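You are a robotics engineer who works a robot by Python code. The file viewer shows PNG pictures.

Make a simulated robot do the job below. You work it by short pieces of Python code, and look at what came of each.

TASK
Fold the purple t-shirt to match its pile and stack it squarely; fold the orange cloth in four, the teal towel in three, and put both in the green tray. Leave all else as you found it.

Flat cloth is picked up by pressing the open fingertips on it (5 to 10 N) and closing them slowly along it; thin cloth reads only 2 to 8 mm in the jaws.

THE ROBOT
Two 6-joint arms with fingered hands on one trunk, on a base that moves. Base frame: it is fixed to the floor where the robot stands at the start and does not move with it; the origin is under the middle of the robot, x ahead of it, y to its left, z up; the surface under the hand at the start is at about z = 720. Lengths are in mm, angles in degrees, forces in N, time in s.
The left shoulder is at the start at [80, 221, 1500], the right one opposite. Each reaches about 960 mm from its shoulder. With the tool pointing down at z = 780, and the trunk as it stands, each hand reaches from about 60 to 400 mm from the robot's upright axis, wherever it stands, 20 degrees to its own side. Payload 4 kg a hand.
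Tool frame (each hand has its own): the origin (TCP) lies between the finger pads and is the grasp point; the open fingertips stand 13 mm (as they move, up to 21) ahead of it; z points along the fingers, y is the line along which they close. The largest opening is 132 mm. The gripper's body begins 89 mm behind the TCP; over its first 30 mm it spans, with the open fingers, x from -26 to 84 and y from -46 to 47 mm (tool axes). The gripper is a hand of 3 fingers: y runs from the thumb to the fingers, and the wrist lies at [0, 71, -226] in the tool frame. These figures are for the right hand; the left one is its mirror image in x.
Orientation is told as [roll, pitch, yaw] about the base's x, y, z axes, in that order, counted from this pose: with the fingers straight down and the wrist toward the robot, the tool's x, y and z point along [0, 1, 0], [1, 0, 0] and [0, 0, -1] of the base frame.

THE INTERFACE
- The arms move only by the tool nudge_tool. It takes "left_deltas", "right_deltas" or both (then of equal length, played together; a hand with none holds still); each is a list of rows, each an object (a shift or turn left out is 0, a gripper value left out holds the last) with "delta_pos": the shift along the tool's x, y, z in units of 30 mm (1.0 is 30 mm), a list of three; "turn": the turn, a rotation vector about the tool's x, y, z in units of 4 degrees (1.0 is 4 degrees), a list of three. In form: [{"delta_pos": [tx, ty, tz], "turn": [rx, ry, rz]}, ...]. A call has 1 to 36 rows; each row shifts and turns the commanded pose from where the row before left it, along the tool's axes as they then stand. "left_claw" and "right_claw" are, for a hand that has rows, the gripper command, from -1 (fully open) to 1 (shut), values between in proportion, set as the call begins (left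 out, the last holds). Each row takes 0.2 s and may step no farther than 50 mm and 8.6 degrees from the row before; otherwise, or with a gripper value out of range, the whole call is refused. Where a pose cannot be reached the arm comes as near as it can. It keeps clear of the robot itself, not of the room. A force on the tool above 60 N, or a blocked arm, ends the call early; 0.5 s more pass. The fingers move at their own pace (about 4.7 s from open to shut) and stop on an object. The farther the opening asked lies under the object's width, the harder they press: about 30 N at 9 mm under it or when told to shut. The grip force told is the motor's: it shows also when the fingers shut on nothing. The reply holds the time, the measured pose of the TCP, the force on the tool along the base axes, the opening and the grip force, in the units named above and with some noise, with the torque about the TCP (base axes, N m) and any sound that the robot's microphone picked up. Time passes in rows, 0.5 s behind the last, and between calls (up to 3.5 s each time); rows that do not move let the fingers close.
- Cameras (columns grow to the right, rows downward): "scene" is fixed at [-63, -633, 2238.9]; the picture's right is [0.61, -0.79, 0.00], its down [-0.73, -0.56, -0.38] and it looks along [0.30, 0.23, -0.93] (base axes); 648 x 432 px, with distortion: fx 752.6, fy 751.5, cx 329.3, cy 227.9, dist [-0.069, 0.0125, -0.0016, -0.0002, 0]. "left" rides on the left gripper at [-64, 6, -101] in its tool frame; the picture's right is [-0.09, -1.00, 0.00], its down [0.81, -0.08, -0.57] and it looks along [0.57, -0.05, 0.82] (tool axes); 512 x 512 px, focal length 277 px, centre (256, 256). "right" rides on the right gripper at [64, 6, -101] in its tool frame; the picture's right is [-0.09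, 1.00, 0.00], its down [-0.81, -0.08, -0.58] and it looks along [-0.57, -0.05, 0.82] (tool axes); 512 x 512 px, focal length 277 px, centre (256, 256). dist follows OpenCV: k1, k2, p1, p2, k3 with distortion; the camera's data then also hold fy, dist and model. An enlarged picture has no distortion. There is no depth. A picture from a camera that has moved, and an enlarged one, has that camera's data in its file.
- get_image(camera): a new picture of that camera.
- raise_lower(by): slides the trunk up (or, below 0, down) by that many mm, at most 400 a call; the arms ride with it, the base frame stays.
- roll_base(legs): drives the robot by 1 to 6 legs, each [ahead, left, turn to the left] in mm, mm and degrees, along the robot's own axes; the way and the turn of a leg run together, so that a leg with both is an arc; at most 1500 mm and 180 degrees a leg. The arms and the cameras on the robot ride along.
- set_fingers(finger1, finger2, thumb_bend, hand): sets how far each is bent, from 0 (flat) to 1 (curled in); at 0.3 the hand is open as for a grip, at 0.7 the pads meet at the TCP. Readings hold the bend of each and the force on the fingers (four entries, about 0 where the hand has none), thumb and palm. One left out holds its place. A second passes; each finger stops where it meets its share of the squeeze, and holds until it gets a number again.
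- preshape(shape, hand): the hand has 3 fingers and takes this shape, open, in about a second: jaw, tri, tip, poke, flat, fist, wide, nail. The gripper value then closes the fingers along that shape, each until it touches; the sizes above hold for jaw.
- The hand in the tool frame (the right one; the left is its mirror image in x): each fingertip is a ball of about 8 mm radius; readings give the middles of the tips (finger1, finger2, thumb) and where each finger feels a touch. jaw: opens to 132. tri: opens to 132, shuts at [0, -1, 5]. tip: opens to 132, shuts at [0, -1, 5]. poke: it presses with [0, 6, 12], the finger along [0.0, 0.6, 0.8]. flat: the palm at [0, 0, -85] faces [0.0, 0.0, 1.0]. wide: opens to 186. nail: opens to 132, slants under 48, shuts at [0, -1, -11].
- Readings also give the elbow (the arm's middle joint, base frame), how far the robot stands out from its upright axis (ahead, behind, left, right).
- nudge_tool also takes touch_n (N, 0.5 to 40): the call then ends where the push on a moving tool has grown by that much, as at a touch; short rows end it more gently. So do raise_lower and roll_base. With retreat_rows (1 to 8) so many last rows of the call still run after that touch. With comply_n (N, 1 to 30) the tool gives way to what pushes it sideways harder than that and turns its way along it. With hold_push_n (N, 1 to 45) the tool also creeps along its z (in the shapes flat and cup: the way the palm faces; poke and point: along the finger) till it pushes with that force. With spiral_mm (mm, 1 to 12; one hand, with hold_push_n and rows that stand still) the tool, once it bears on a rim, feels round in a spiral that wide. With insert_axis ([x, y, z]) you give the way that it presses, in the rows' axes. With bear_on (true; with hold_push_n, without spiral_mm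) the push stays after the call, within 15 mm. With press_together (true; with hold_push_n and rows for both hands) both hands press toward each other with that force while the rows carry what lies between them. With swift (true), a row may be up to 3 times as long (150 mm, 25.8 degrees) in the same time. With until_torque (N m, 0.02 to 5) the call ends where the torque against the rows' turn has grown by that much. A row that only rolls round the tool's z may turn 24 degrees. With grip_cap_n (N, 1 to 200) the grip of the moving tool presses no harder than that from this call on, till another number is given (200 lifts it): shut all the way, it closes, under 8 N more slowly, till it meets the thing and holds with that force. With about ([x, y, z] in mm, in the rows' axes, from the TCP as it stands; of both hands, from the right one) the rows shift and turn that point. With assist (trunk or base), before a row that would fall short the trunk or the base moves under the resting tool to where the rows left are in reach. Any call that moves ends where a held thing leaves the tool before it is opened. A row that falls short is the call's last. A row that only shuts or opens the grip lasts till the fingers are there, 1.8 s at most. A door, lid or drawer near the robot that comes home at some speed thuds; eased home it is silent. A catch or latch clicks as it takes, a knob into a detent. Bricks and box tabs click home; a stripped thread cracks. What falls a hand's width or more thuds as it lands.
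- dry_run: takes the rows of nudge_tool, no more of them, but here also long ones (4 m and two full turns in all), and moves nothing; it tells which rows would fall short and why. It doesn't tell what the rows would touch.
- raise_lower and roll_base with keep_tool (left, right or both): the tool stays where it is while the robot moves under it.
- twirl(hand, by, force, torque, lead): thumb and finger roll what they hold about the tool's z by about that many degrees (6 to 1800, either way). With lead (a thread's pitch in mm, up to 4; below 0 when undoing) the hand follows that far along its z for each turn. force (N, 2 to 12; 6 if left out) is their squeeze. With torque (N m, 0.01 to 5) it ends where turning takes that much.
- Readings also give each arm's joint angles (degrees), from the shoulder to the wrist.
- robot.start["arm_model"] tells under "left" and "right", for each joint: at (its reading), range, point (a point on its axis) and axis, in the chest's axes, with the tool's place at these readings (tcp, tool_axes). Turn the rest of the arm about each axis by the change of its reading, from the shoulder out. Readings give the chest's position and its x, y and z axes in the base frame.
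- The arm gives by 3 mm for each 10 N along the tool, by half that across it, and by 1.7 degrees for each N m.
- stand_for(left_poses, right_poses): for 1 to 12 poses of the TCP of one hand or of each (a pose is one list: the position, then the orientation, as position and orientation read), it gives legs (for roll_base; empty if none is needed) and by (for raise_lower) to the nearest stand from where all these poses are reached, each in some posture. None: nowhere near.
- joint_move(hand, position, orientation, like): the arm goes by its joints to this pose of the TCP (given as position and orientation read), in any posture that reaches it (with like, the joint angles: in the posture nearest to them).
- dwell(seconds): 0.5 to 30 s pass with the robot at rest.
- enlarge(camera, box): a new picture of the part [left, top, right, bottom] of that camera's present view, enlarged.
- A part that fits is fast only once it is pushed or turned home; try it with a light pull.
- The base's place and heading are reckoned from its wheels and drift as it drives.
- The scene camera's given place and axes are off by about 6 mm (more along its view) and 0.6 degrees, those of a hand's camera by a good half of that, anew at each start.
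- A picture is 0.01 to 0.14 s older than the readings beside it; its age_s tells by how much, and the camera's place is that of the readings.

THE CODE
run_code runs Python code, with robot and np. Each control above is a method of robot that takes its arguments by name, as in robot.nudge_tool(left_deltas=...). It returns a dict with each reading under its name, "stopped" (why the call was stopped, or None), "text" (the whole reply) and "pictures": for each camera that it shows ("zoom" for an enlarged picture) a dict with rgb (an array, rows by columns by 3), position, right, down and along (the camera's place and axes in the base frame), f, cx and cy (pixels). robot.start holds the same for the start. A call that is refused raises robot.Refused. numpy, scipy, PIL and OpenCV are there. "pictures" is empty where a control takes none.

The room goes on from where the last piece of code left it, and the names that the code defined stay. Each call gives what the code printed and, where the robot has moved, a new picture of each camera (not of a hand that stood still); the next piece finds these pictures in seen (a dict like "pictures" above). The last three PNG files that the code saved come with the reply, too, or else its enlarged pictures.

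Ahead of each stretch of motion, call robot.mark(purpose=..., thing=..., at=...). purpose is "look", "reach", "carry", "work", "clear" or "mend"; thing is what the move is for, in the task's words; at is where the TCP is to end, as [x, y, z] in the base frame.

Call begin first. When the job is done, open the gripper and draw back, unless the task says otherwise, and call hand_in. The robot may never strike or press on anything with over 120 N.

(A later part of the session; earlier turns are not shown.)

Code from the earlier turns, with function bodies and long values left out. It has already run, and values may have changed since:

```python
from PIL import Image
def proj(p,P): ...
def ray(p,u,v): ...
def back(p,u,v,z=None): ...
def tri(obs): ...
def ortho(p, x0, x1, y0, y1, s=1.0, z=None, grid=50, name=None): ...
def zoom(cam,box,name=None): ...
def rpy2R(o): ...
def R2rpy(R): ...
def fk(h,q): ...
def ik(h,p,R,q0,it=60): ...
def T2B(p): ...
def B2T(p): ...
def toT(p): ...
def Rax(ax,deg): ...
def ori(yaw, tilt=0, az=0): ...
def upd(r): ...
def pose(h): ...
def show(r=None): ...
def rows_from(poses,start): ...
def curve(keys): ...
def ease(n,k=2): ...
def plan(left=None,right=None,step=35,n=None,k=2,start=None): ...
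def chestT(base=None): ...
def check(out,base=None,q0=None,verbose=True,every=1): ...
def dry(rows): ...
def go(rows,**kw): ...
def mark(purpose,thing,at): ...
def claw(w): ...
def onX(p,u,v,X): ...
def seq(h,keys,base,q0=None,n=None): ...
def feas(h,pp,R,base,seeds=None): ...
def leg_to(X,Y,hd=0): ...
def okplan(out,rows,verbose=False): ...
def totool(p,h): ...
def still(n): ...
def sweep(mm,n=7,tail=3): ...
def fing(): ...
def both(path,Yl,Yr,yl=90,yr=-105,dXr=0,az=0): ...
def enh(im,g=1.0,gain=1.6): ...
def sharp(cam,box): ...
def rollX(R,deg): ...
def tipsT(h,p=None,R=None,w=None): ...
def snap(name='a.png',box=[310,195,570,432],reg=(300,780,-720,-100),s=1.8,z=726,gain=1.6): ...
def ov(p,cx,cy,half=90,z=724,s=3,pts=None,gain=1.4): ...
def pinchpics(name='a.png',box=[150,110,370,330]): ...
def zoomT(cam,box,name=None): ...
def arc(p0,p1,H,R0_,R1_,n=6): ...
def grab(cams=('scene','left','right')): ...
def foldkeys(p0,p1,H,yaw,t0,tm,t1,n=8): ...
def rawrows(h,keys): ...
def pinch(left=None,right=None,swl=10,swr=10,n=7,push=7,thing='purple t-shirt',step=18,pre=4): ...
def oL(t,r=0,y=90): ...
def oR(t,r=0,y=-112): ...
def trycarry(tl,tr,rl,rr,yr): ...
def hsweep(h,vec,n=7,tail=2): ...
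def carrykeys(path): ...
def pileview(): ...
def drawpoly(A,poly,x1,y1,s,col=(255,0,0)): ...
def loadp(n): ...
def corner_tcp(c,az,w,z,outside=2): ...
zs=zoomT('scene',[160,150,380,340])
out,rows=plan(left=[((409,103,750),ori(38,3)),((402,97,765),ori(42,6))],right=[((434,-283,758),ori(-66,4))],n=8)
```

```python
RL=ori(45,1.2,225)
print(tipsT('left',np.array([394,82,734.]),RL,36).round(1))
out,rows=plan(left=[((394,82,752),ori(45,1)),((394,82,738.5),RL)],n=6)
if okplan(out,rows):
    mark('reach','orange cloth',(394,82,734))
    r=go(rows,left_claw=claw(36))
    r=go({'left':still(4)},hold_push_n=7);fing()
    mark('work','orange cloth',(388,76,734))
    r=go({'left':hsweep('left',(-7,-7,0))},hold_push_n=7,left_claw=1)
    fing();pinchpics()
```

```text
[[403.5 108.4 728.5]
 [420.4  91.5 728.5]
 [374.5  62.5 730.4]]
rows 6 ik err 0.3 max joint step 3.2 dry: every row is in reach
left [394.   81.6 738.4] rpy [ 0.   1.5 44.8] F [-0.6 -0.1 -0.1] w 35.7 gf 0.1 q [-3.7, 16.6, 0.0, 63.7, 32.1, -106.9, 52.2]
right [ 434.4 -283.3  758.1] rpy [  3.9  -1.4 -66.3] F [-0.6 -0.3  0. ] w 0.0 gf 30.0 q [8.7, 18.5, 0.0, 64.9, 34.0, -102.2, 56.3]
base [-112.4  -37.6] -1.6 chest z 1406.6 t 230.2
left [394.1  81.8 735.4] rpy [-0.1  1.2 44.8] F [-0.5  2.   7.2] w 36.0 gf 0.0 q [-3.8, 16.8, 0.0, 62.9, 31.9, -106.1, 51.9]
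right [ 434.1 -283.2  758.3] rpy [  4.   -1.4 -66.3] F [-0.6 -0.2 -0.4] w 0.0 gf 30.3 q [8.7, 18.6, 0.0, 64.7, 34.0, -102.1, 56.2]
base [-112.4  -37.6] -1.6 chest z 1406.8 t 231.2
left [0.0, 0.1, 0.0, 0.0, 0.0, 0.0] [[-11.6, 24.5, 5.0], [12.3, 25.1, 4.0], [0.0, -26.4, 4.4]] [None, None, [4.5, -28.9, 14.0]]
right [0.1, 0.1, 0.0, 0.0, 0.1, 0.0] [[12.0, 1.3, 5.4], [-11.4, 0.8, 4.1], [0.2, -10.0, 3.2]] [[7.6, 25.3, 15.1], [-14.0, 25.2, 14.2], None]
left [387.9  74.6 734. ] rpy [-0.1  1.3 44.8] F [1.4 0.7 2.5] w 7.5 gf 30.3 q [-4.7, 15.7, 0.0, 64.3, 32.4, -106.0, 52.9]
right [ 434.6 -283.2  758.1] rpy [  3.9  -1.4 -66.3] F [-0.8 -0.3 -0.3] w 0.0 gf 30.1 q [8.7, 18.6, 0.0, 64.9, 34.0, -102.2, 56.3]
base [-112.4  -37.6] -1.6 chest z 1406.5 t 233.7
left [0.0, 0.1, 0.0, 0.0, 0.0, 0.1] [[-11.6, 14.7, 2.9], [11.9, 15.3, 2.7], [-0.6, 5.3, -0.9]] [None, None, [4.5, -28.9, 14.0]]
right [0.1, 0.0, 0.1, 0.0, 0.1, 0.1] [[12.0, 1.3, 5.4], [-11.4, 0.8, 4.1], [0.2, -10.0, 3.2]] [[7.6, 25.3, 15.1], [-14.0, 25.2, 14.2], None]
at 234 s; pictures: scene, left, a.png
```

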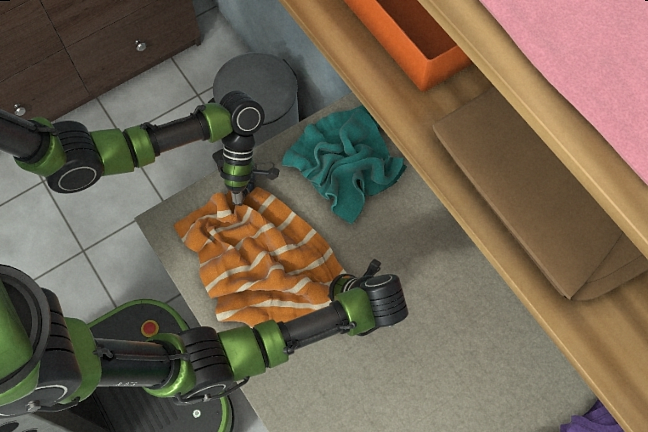

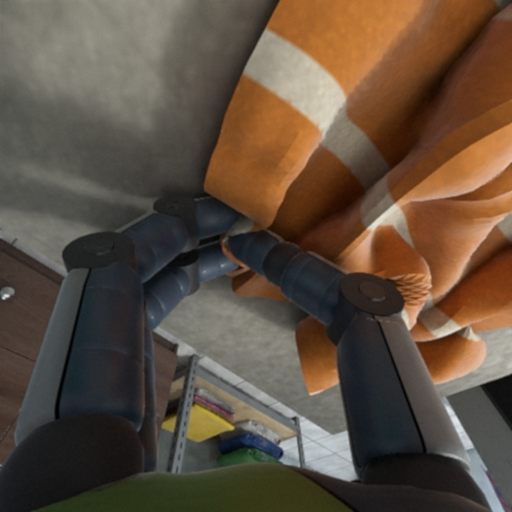

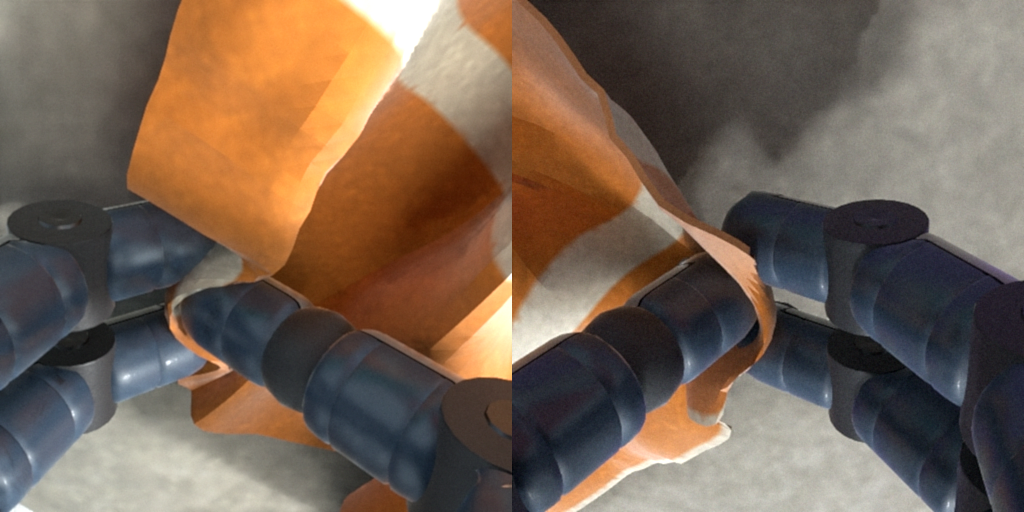

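```python
out,rows=plan(left=[((388,76,765),ori(48,7)),((380,76,860),ori(58,25)),((345,76,965),ori(66,42))],
              right=[((430,-282,775),ori(-66,6)),((395,-281,860),ori(-66,25)),((345,-281,965),ori(-68,42))],step=20)
mark('work','orange cloth',(345,76,1140))
if okplan(out,rows):
    r=go(rows)
    if not r['stopped']:
        r=upd(robot.raise_lower(by=176));show(r)
zs=zoomT('scene',[130,130,400,360],'b.png')
```

```text
rows 15 ik err 0.2 max joint step 7.8 dry: every row is in reach
left [344.1  76.1 963.6] rpy [-39.4 -15.6  71.5] F [ 0.1  2.2 -3.5] w 6.5 gf 30.0 q [-7.5, -18.3, 0.0, 133.7, 32.2, -87.3, 67.9]
right [ 345.4 -280.5  965. ] rpy [ 39.7 -14.6 -73.2] F [-2.  -0.5 -1.8] w 0.0 gf 31.0 q [16.9, -14.5, 0.0, 130.8, 43.2, -102.1, 50.4]
base [-112.4  -37.6] -1.6 chest z 1406.5 t 237.6
left [ 343.6   76.3 1138.4] rpy [-39.3 -15.6  71.5] F [-0.8  2.4 -3.8] w 6.1 gf 29.9 q [-7.5, -18.4, 0.0, 133.5, 32.2, -87.1, 67.8]
right [ 345.5 -280.4 1140.5] rpy [ 39.7 -14.6 -73.3] F [-2.2 -0.4 -1.6] w 0.0 gf 29.8 q [16.8, -14.5, 0.0, 130.6, 43.1, -102.0, 50.4]
base [-112.4  -37.6] -1.6 chest z 1582.7 t 240.2
at 240 s; pictures: scene, right, left, b.png
```

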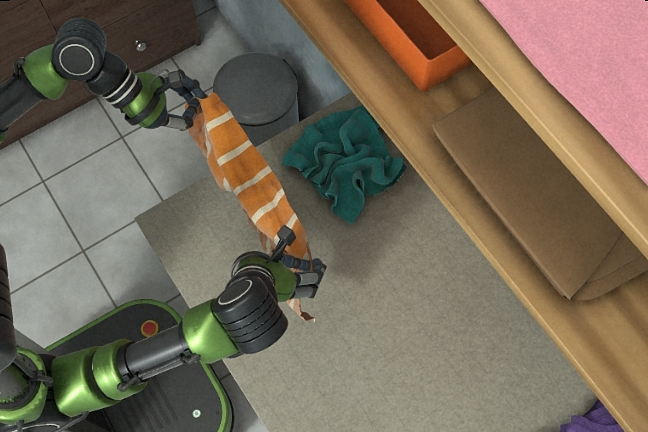

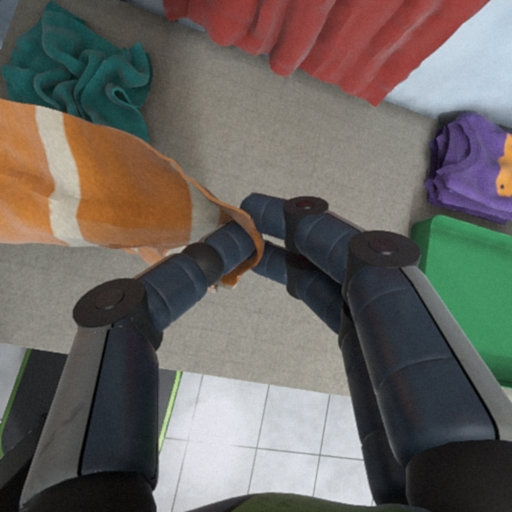

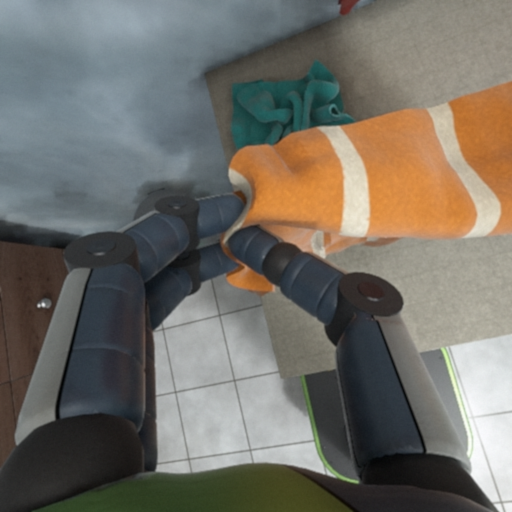

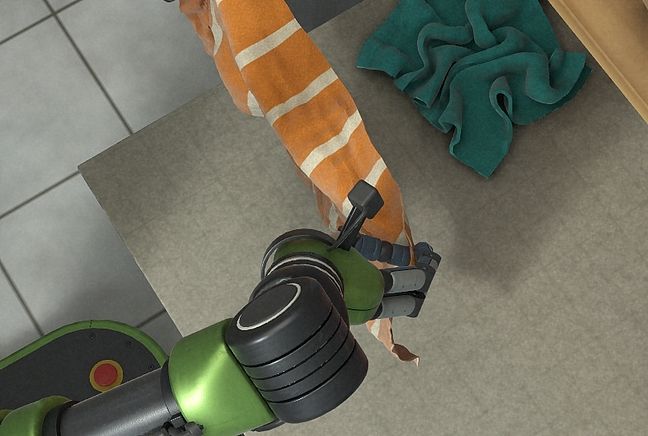

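```python
mark('work','orange cloth',(270,-230,1138))
L=leg_to(-185,-335,0);print(L)
r=upd(robot.roll_base(legs=[L]));show(r)
P=grab()
zs=zoomT('scene',[190,220,430,432],'b.png')
```

```text
[-68.47445765064558, -298.3462255184976, 1.6000000000000014]
left [ 266.6 -206.6 1138.9] rpy [-39.4 -15.5  72.5] F [-0.4  2.5 -3.1] w 6.1 gf 30.1 q [-7.5, -18.3, 0.0, 133.7, 32.2, -87.3, 67.9]
right [ 274.4 -563.1 1141.5] rpy [ 39.6 -14.7 -72.1] F [-2.2 -0.7 -1.7] w 0.0 gf 29.9 q [16.9, -14.5, 0.0, 130.8, 43.2, -102.2, 50.4]
base [-189.  -334.9] -0.3 chest z 1582.5 t 242.8
at 243 s; pictures: scene, right, left, b.png
```

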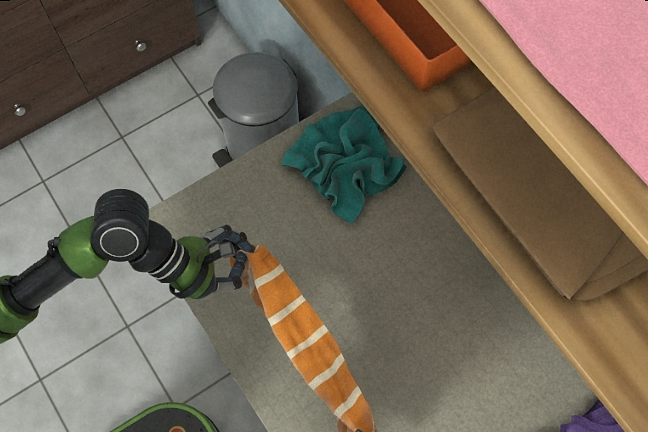

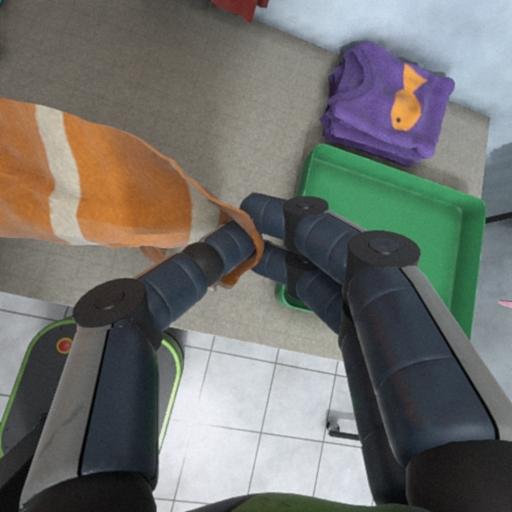

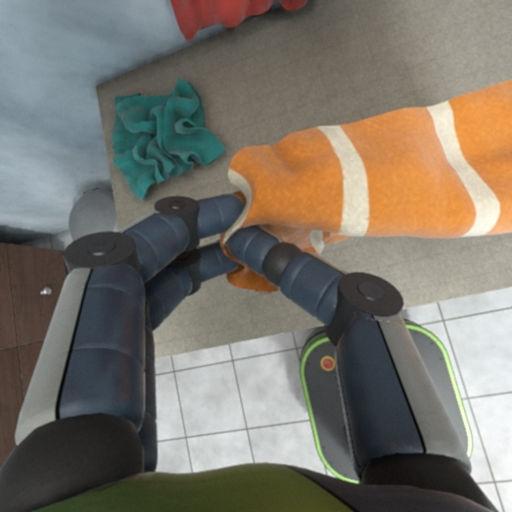

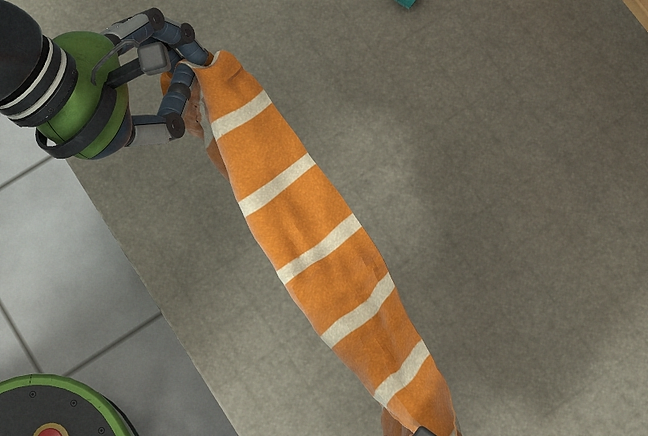

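```python
def sidekeys(path,Yl,Yr,yl=66,yr=-68,dX=0):
    return dict(left=[((X,Yl,z),ori(yl,t)) for X,z,t in path],right=[((X+dX,Yr,z),ori(yr,t)) for X,z,t in path])
out,rows=plan(**sidekeys([(282,1105,42),(375,1015,42),(480,925,42)],-205,-565),step=20)
mark('work','orange cloth',(480,-205,925))
if okplan(out,rows):
    r=go(rows)
    r=upd(robot.raise_lower(by=-230,keep_tool='both'));show(r)
def top(name='a.png',box=[200,190,560,432],reg=(160,700,-680,-100),s=1.7,z=723,gain=1.3):
    zs=zoomT('scene',box);Image.fromarray(enh(ortho(zs,*reg,s,z=z,grid=50),gain=gain)).save(name);return zs
zs=top()
```

```text
rows 18 ik err 0.3 max joint step 6.4 dry: every row is in reach
left [ 479.1 -208.4  926.6] rpy [-39.4 -16.1  71.9] F [-1.2  2.2 -3.3] w 6.1 gf 29.2 q [-3.5, 14.3, 0.0, 62.8, 40.8, -58.5, 40.2]
right [ 478.8 -568.5  925. ] rpy [ 40.  -14.2 -73.2] F [-2.7 -0.3 -1.8] w 0.0 gf 29.8 q [9.5, 16.2, 0.0, 59.4, 45.1, -66.6, 28.4]
base [-189.2 -335.5] -0.3 chest z 1582.5 t 247.5
left [ 479.  -208.2  926.7] rpy [-39.4 -16.1  71.9] F [-0.5  2.4 -2.8] w 6.1 gf 30.0 q [-3.5, 14.4, 0.0, 101.6, 33.9, -90.0, 64.4]
right [ 478.7 -568.4  925. ] rpy [ 39.9 -14.1 -73.2] F [-2.3 -0.4 -1.2] w 0.0 gf 29.6 q [9.5, 15.5, 0.0, 99.4, 40.8, -95.9, 55.3]
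base [-189.2 -335.5] -0.3 chest z 1353.2 t 251.5
at 252 s; pictures: scene, right, left, a.png
```

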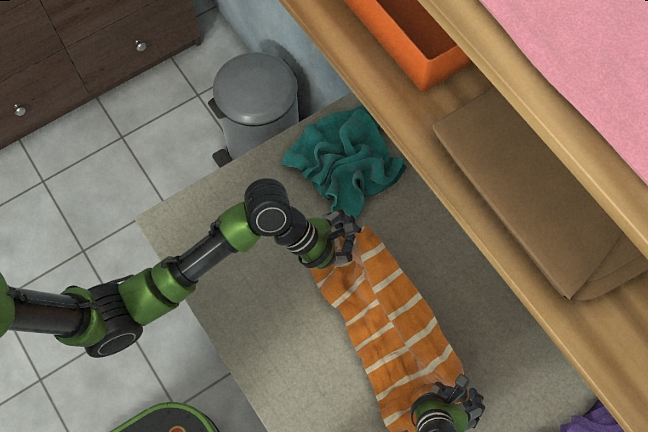

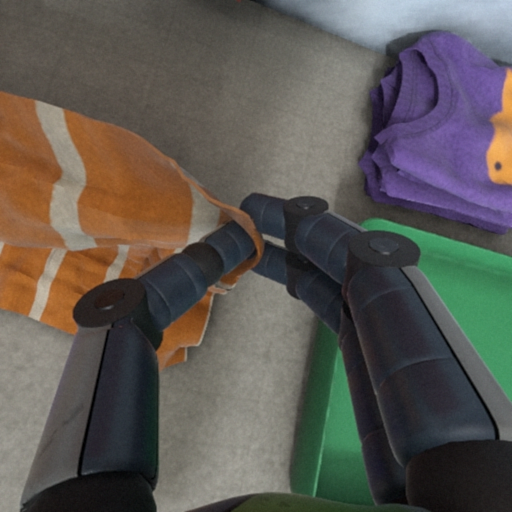

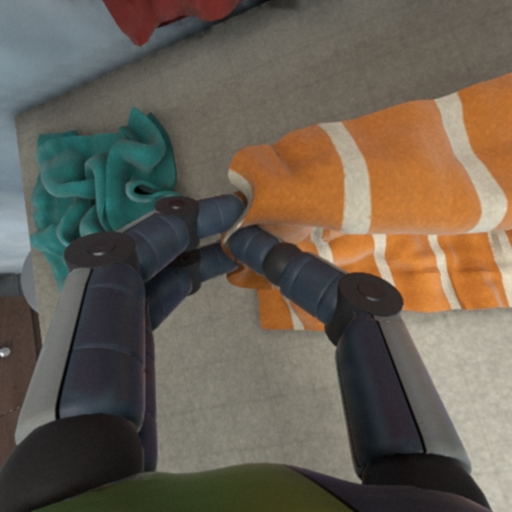

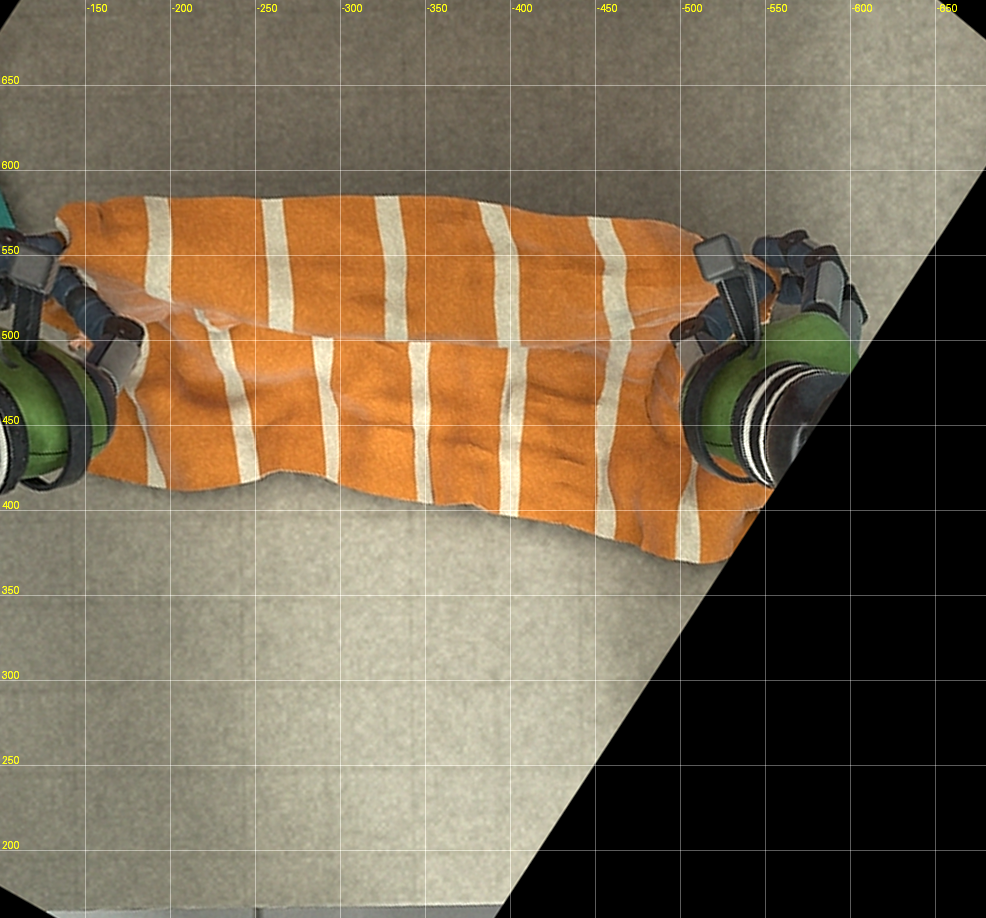

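```python
zr=zoomT('right',[130,270,260,400]);Image.fromarray(enh(zr['rgb'],gain=1.3)).save('b.png')
mark('work','orange cloth',(690,-205,760))
out,rows=plan(**sidekeys([(530,872,42),(570,825,42)],-208,-568),step=18)
if okplan(out,rows):
    r=go(rows)
    r=upd(robot.roll_base(legs=[[130,0,0]],keep_tool='both'));show(r)
    out,rows=plan(left=[((630,-208,780),ori(66,38)),((690,-208,757),ori(66,36))],right=[((630,-568,780),ori(-68,38)),((690,-568,757),ori(-68,36))],step=14)
    if okplan(out,rows): r=go(rows)
zs=top(reg=(250,760,-680,-100),box=[250,190,560,432])
```

```text
rows 10 ik err 0.2 max joint step 5.2 dry: every row is in reach
left [ 570.1 -207.6  824.3] rpy [-39.3 -15.6  71.5] F [-0.4  2.3 -3.1] w 6.1 gf 29.9 q [-2.5, 26.6, 0.0, 66.1, 37.1, -71.8, 49.9]
right [ 570.1 -568.8  825.2] rpy [ 39.9 -14.8 -73.2] F [-2.3 -0.7 -1.1] w 0.0 gf 30.1 q [7.7, 27.9, 0.0, 63.9, 40.7, -77.0, 41.4]
base [-189.2 -335.5] -0.3 chest z 1353.2 t 254.9
left [ 572.9 -206.4  824.4] rpy [-39.3 -15.6  71.6] F [ 0.1  3.  -3.3] w 6.1 gf 30.1 q [-3.2, 5.5, 0.0, 95.6, 35.5, -78.2, 55.7]
right [ 573.2 -568.2  825. ] rpy [ 39.8 -14.8 -73.2] F [-1.8 -0.5 -1. ] w 0.0 gf 30.0 q [10.0, 6.8, 0.0, 93.9, 40.3, -85.4, 45.4]
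base [ -55.8 -333.8] -0.6 chest z 1353.2 t 258.3
rows 12 ik err 0.2 max joint step 5.9 dry: every row is in reach
left [ 690.2 -208.   756.7] rpy [-33.5 -14.   70. ] F [-0.8  2.  -2.9] w 6.1 gf 29.6 q [-2.6, 30.0, 0.0, 51.3, 38.3, -67.3, 46.3]
right [ 690.3 -567.8  756.9] rpy [ 34.3 -12.5 -71.9] F [-2.3 -0.5 -0.9] w 0.0 gf 30.6 q [7.6, 31.7, 0.0, 48.1, 41.5, -72.4, 37.3]
base [ -55.8 -333.8] -0.6 chest z 1353.2 t 261.7
at 262 s; pictures: scene, right, left, b.png, a.png
```

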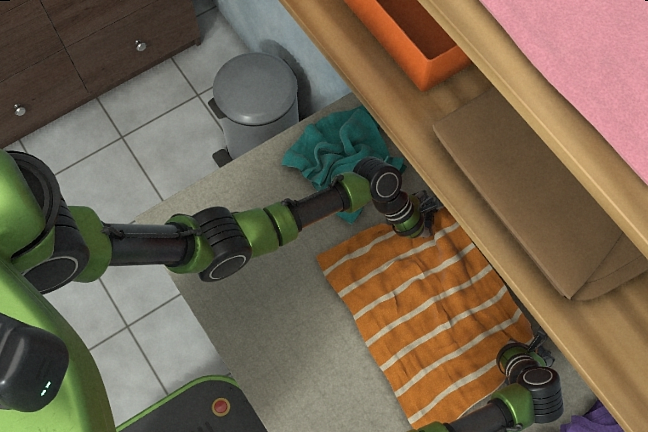

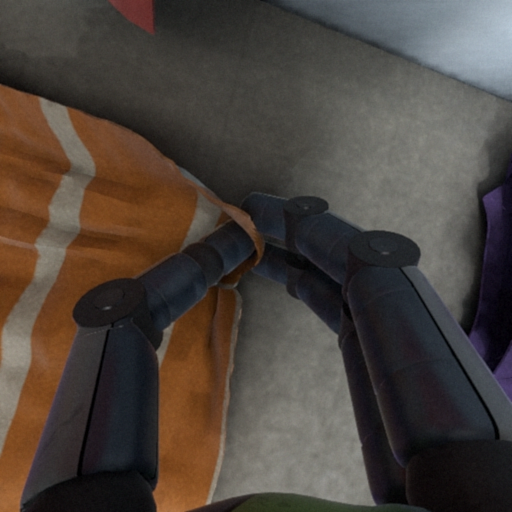

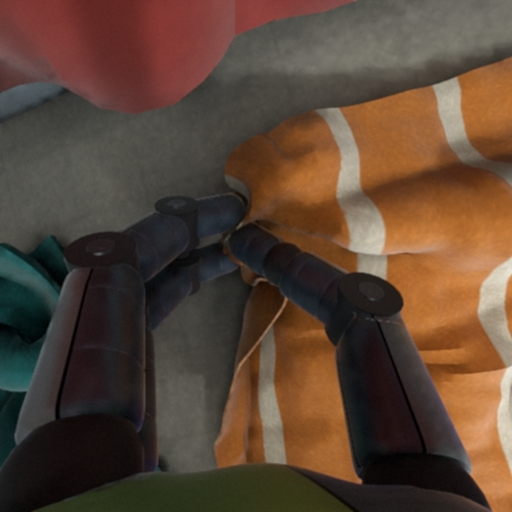

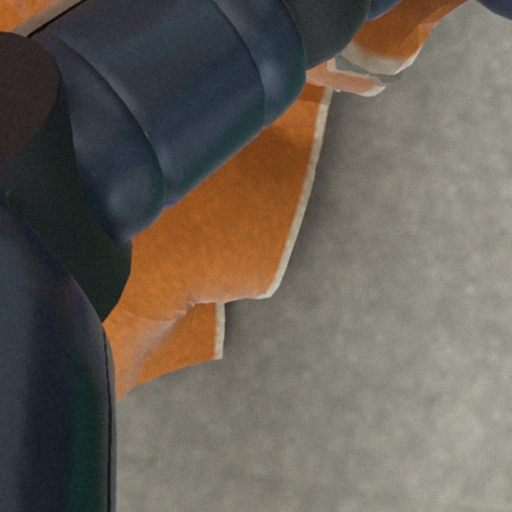

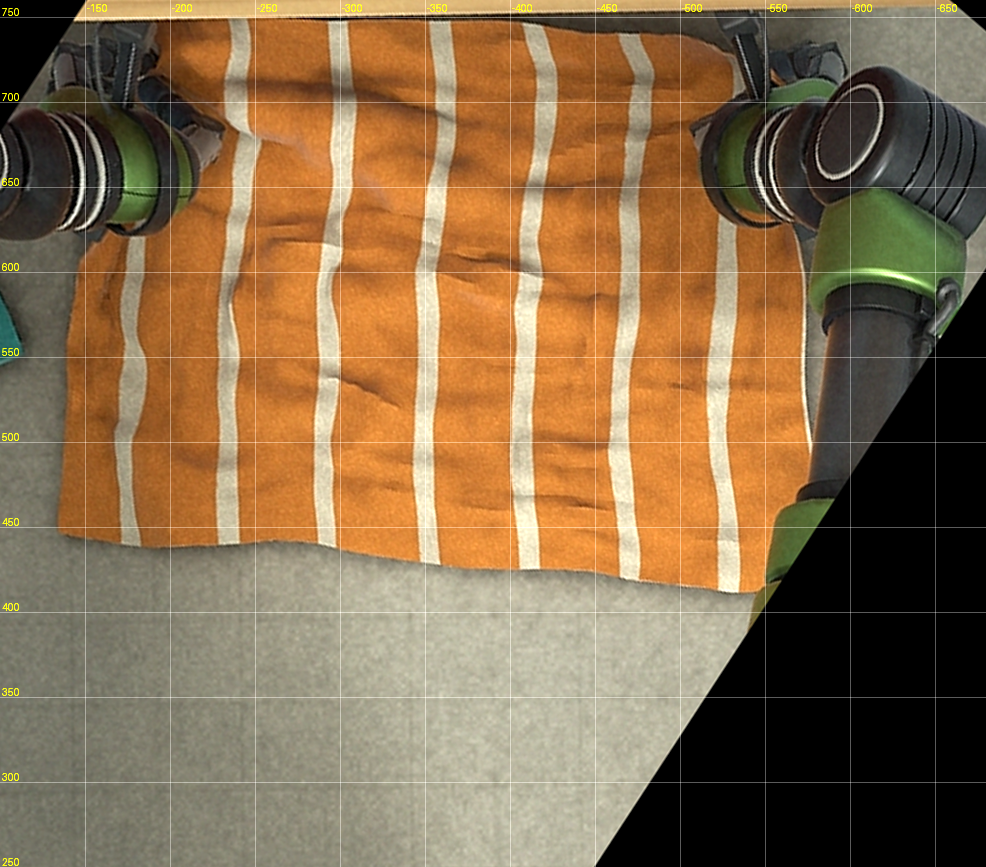

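```python
kl=[((672,-207,795),ori(48,36)),((630,-204,822),ori(18,36)),((580,-201,815),ori(-12,33)),((542,-199,785),ori(-32,28)),((524,-198,756),ori(-40,24))]
kr=[((668,-566,803),ori(-50,36)),((612,-563,842),ori(-20,36)),((545,-560,835),ori(10,35)),((492,-557,795),ori(30,31)),((470,-556,757),ori(38,28))]
out,rows=plan(left=kl,right=kr,step=24)
mark('work','orange cloth',(524,-198,756))
if okplan(out,rows,True): r=go(rows)
zs=top(reg=(330,700,-680,-100),box=[290,190,540,432])
```

```text
l 0 [ 689. -208.  761.] q [ -3.  30.  51.  37. -68.  46.] e 0.1 elb [ 249. -125. 1049.] wr [ 581. -145.  962.]
l 3 [ 675. -207.  791.] q [ -4.  28.  61.  29. -81.  42.] e 0.0 elb [ 238. -128. 1041.] wr [ 579. -153. 1000.]
l 6 [ 655. -206.  811.] q [ -5.  27.  69.  21. -91.  35.] e 0.0 elb [ 227. -132. 1034.] wr [ 570. -165. 1028.]
l 9 [ 633. -204.  822.] q [  -7.   24.   75.   13. -100.   25.] e 0.0 elb [ 213. -136. 1026.] wr [ 554. -180. 1043.]
l 12 [ 608. -203.  820.] q [  -9.   22.   79.    4. -105.   14.] e 0.0 elb [ 200. -141. 1019.] wr [ 538. -196. 1046.]
l 15 [ 582. -201.  815.] q [ -11.   19.   83.   -6. -109.    1.] e 0.0 elb [ 181. -145. 1011.] wr [ 517. -214. 1042.]
l 18 [ 554. -200.  798.] q [ -13.   17.   83.  -15. -110.  -11.] e 0.0 elb [ 165. -147. 1004.] wr [ 498. -230. 1025.]
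l 21 [ 528. -198.  762.] q [ -15.   15.   80.  -22. -108.  -22.] e 0.3 elb [ 152. -148.  999.] wr [ 483. -242.  991.]
l 22 [ 524. -198.  756.] q [ -16.   14.   79.  -22. -108.  -23.] e 0.1 elb [ 151. -148.  999.] wr [ 482. -243.  984.]
r 0 [ 689. -568.  762.] q [  8.  32.  48.  40. -74.  37.] e 0.1 elb [ 251. -587. 1055.] wr [ 578. -633.  961.]
r 3 [ 672. -566.  798.] q [  7.  29.  61.  32. -86.  34.] e 0.0 elb [ 234. -580. 1043.] wr [ 574. -623. 1006.]
r 6 [ 646. -565.  826.] q [  5.  26.  73.  23. -98.  27.] e 0.0 elb [ 217. -573. 1031.] wr [ 559. -607. 1041.]
r 9 [ 615. -563.  842.] q [   3.   22.   82.   14. -106.   17.] e 0.0 elb [ 196. -566. 1019.] wr [ 536. -589. 1063.]
r 12 [ 583. -562.  840.] q [   1.   17.   89.    4. -110.    4.] e 0.0 elb [ 170. -559. 1007.] wr [ 509. -570. 1065.]
r 15 [ 547. -560.  835.] q [  -1.   12.   95.   -6. -112.   -9.] e 0.0 elb [ 137. -553.  994.] wr [ 475. -549. 1060.]
r 18 [ 506. -558.  810.] q [  -4.    6.   99.  -16. -110.  -21.] e 0.0 elb [ 101. -549.  985.] wr [ 441. -529. 1036.]
r 21 [ 474. -556.  765.] q [  -6.    2.   96.  -23. -105.  -29.] e 0.0 elb [  74. -549.  980.] wr [ 416. -514.  990.]
r 22 [ 470. -556.  757.] q [  -7.    2.   95.  -23. -104.  -30.] e 0.1 elb [  71. -549.  980.] wr [ 413. -513.  982.]
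rows 23 ik err 0.3 max joint step 5.0 dry: every row is in reach
left [ 523.3 -199.6  756.1] rpy [ 16.  -18.5 -42.5] F [-0.2  1.1 -2.1] w 5.8 gf 29.6 q [-15.6, 13.9, 0.0, 80.3, -22.0, -107.8, -22.6]
right [ 469.5 -556.   757.7] rpy [-18.2 -21.7  41.4] F [-1.6 -0.3 -0.5] w 0.0 gf 30.0 q [-6.9, 1.5, 0.0, 95.7, -23.4, -104.0, -29.9]
base [ -55.8 -333.8] -0.6 chest z 1353.2 t 267.1
at 267 s; pictures: scene, right, left, a.png
```

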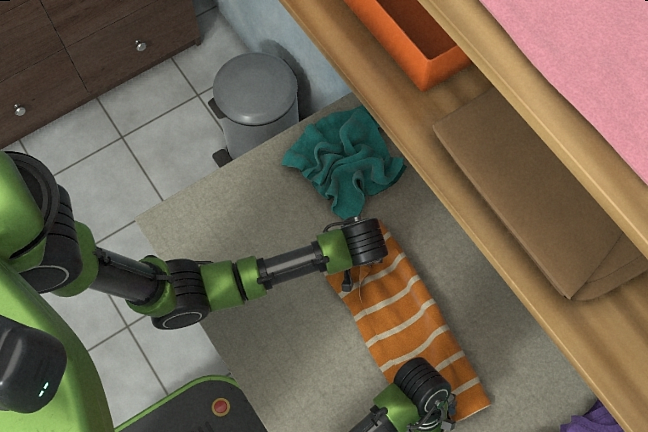

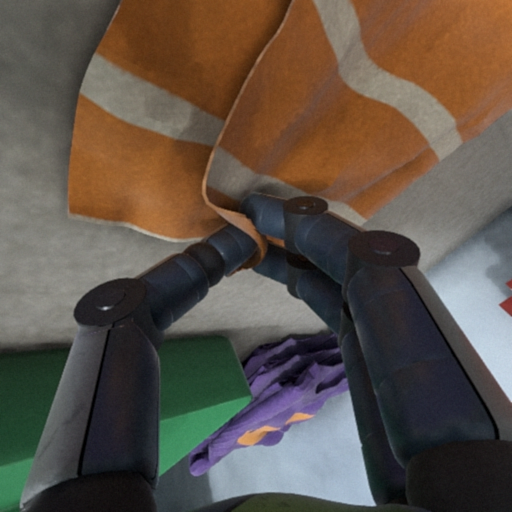

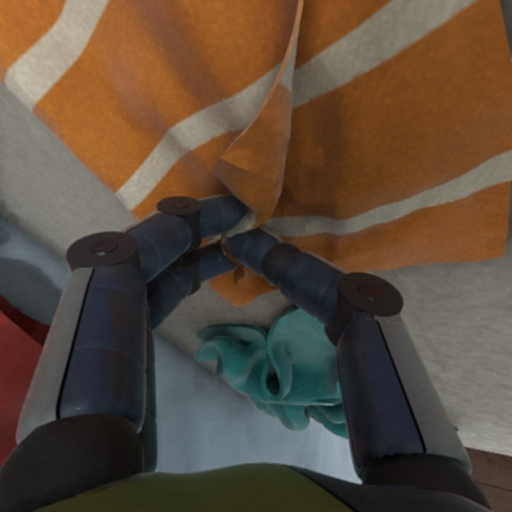

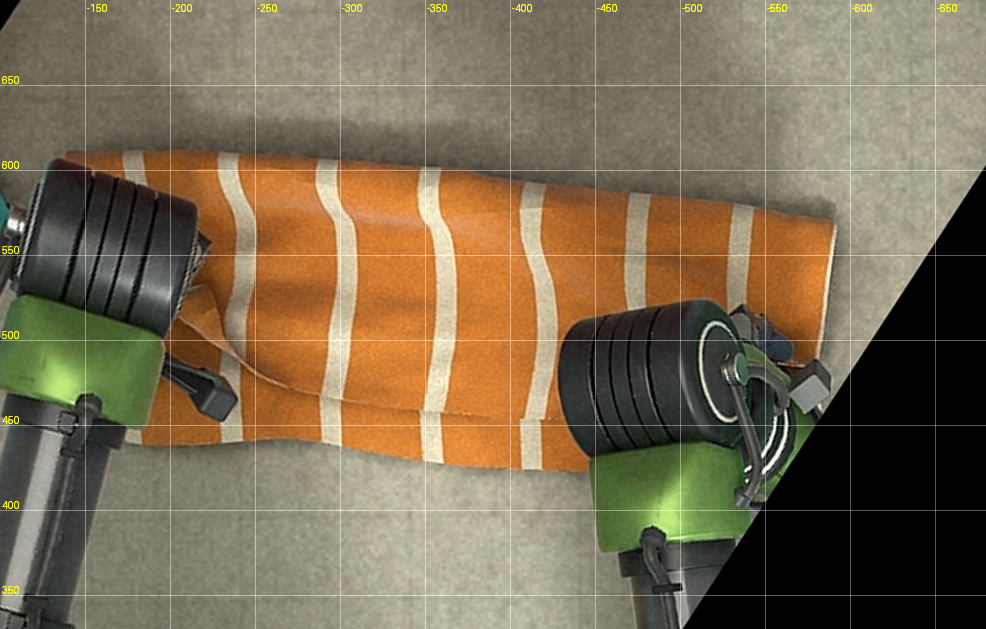

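```python
mark('work','orange cloth',(508,-196,745))
r=upd(robot.raise_lower(by=60,keep_tool='both'));show(r)
RL=ori(-42,11);RR=ori(40,12)
out,rows=plan(left=[((508,-195,745),RL)],right=[((454,-557,745),RR)],step=9)
if okplan(out,rows): r=go(rows)
zs=top(reg=(330,700,-680,-100),box=[290,190,540,432])
print(tipsT('left',w=20).round(1),tipsT('right',w=20).round(1))
```

```text
left [ 523.2 -199.3  756. ] rpy [ 16.  -18.5 -42.5] F [ 0.2  1.6 -1.9] w 5.8 gf 30.0 q [-15.6, 15.2, 0.0, 68.4, -21.1, -98.0, -18.6]
right [ 469.8 -556.1  757.6] rpy [-18.2 -21.7  41.4] F [-1.7 -0.2 -1. ] w 0.0 gf 29.9 q [-6.9, 2.2, 0.0, 84.8, -22.7, -94.7, -25.8]
base [ -55.8 -333.8] -0.6 chest z 1413.2 t 268.9
rows 11 ik err 0.2 max joint step 1.6 dry: every row is in reach
left [ 508.4 -195.3  745.1] rpy [  7.3  -7.8 -42.7] F [-0.5  1.2 -0.8] w 5.8 gf 30.1 q [-14.3, 22.5, 0.0, 56.4, -20.3, -104.7, -25.4]
right [ 453.6 -556.8  745.3] rpy [-7.8 -9.  40.6] F [-0.6  0.1 -0.1] w 0.0 gf 29.8 q [-6.4, 9.9, 0.0, 74.4, -23.3, -106.0, -33.5]
base [ -55.8 -333.8] -0.6 chest z 1413.2 t 271.4
[[ 530.  -198.1  744.1]
 [ 514.1 -215.9  741.1]
 [ 495.  -182.2  738.3]] [[ 460.3 -536.4  741.5]
 [ 475.3 -554.7  744.8]
 [ 439.9 -569.3  738.1]]
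at 271 s; pictures: scene, right, left, a.png
```

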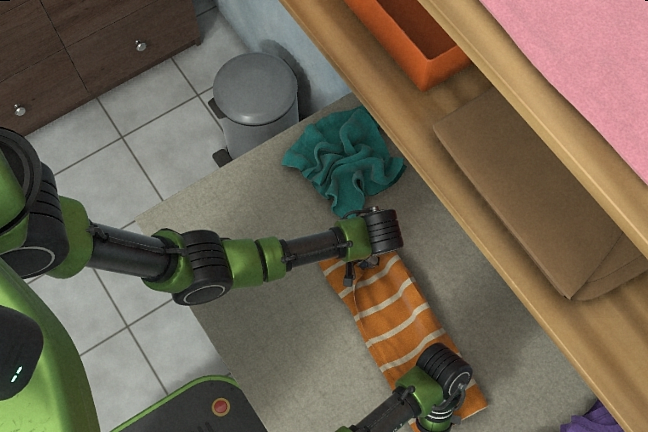

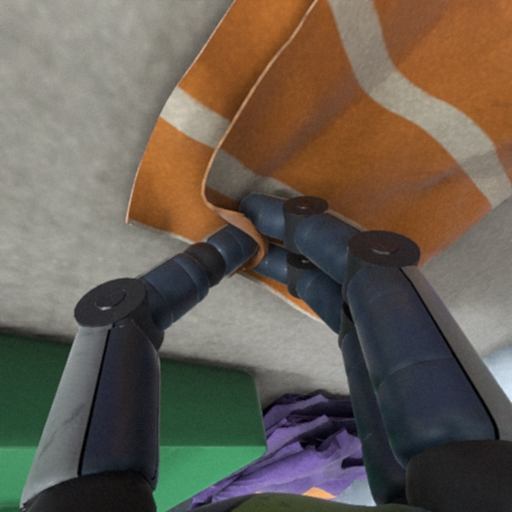

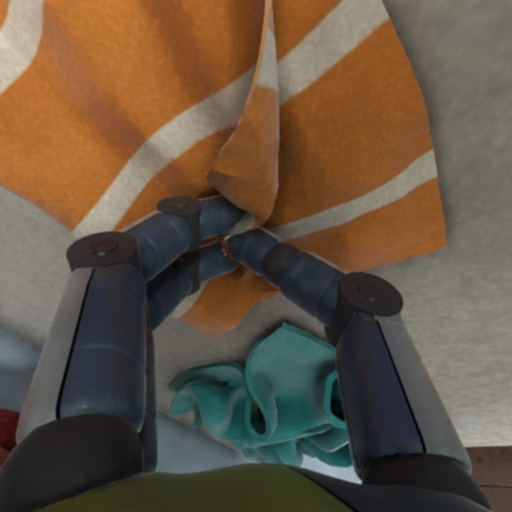

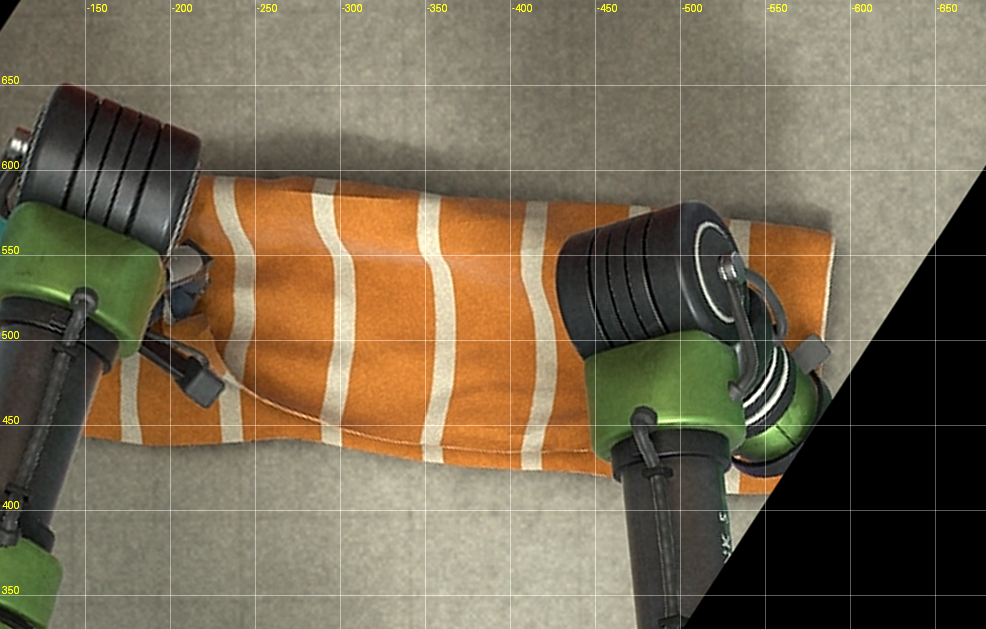

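```python
mark('clear','orange cloth',(450,-135,742))
out,rows=plan(left=[((503,-190,743),RL),((480,-167,741.5),RL),((448,-133,741.5),RL)],right=[((451,-559,743),RR),((432,-573,741.5),RR),((404,-594,741.5),RR)],n=14,k=4)
if okplan(out,rows):
    r=go(rows,left_claw=claw(22),right_claw=claw(22))
    out,rows=plan(left=[((440,-125,768),ori(-38,16)),((450,-130,835),ori(10,26))],right=[((398,-598,770),ori(36,18)),((410,-560,845),ori(-10,30))],step=30)
    if okplan(out,rows): r=go(rows)
zs=top(reg=(330,700,-680,-100),box=[290,190,540,432])
```

```text
rows 14 ik err 0.2 max joint step 2.1 dry: every row is in reach
left [ 448.1 -133.5  741.3] rpy [  7.3  -8.2 -42.2] F [ 0.   0.5 -1.4] w 22.6 gf 0.0 q [-8.3, 9.4, 0.0, 74.3, -22.9, -106.8, -32.4]
right [ 404.4 -594.6  741.8] rpy [-7.8 -9.  40.7] F [-0.7 -0.  -0.6] w 22.2 gf 0.0 q [-1.5, 1.8, 0.0, 83.7, -25.1, -105.1, -38.7]
base [ -55.8 -333.8] -0.6 chest z 1413.2 t 274.5
rows 11 ik err 11.3 max joint step 6.8 dry: left hand would fall short: row 6 (row 6: joint 5 at its end (1 is at the shoulder); short by 6.0 mm and 3.0 degrees; another posture of the arm reaches the last pose; with assist the robot looks for a place from which the rows are in reach)
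at 275 s; pictures: scene, right, left, a.png
```

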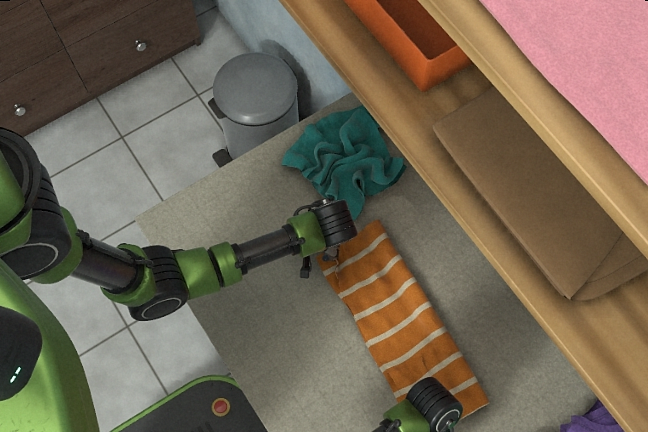

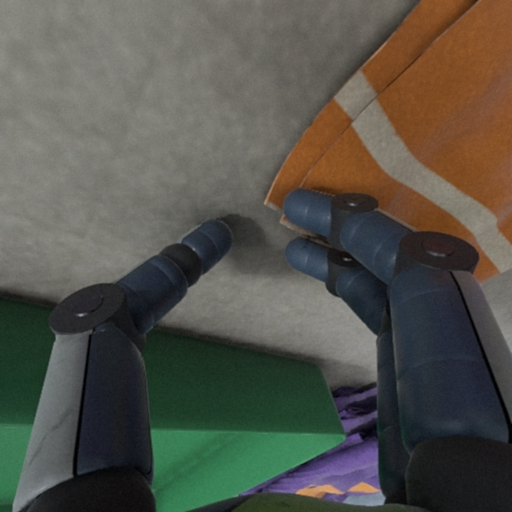

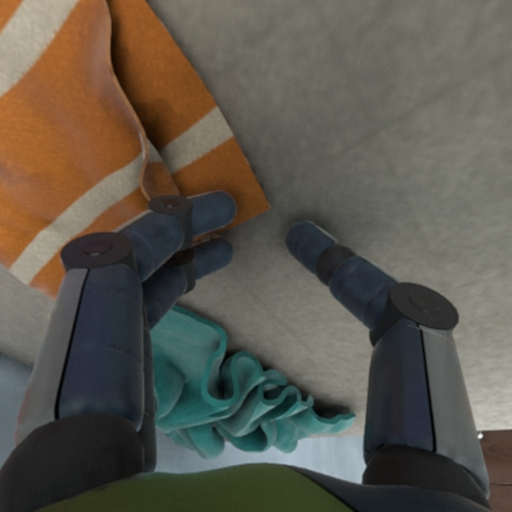

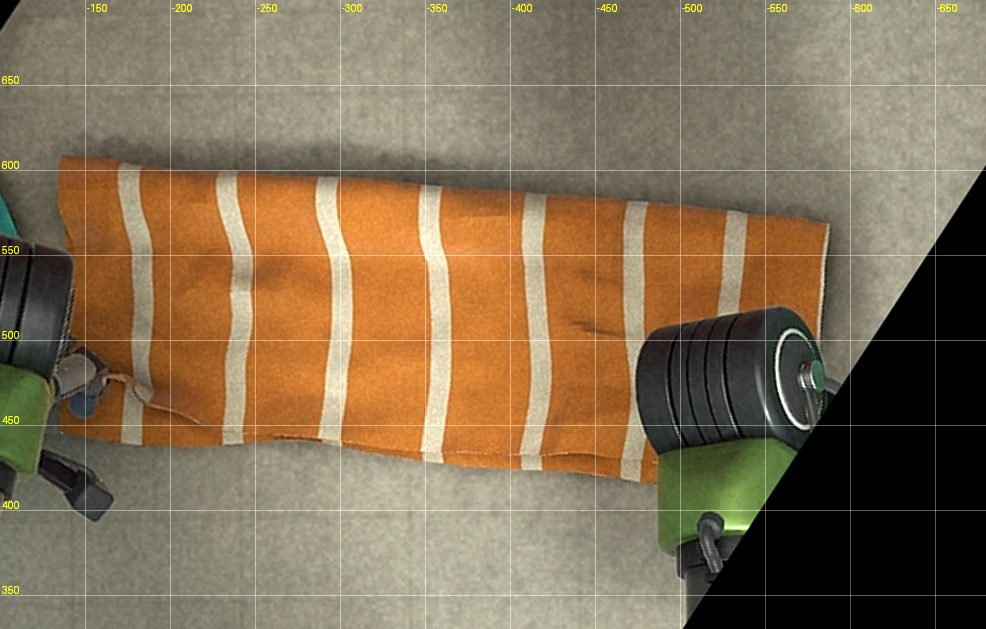

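```python
import inspect
P=grab()
from PIL import Image
Image.fromarray(P['scene']['rgb']).resize((1296,864),Image.LANCZOS).save('s.png')
im=np.hstack([P['left']['rgb'],P['right']['rgb']])
Image.fromarray(im).resize((1536,768),Image.LANCZOS).save('h.png')
top('a.png',box=[200,150,560,432],reg=(200,850,-680,200),s=1.3)
show()
```

```text
left [ 448.1 -133.5  741.3] rpy [  7.3  -8.2 -42.2] F [ 0.   0.5 -1.4] w 22.6 gf 0.0 q [-8.3, 9.4, 0.0, 74.3, -22.9, -106.8, -32.4]
right [ 404.4 -594.6  741.8] rpy [-7.8 -9.  40.7] F [-0.7 -0.  -0.6] w 22.2 gf 0.0 q [-1.5, 1.8, 0.0, 83.7, -25.1, -105.1, -38.7]
base [ -55.8 -333.8] -0.6 chest z 1413.2 t 274.5
at 275 s; pictures: s.png, h.png, a.png
```

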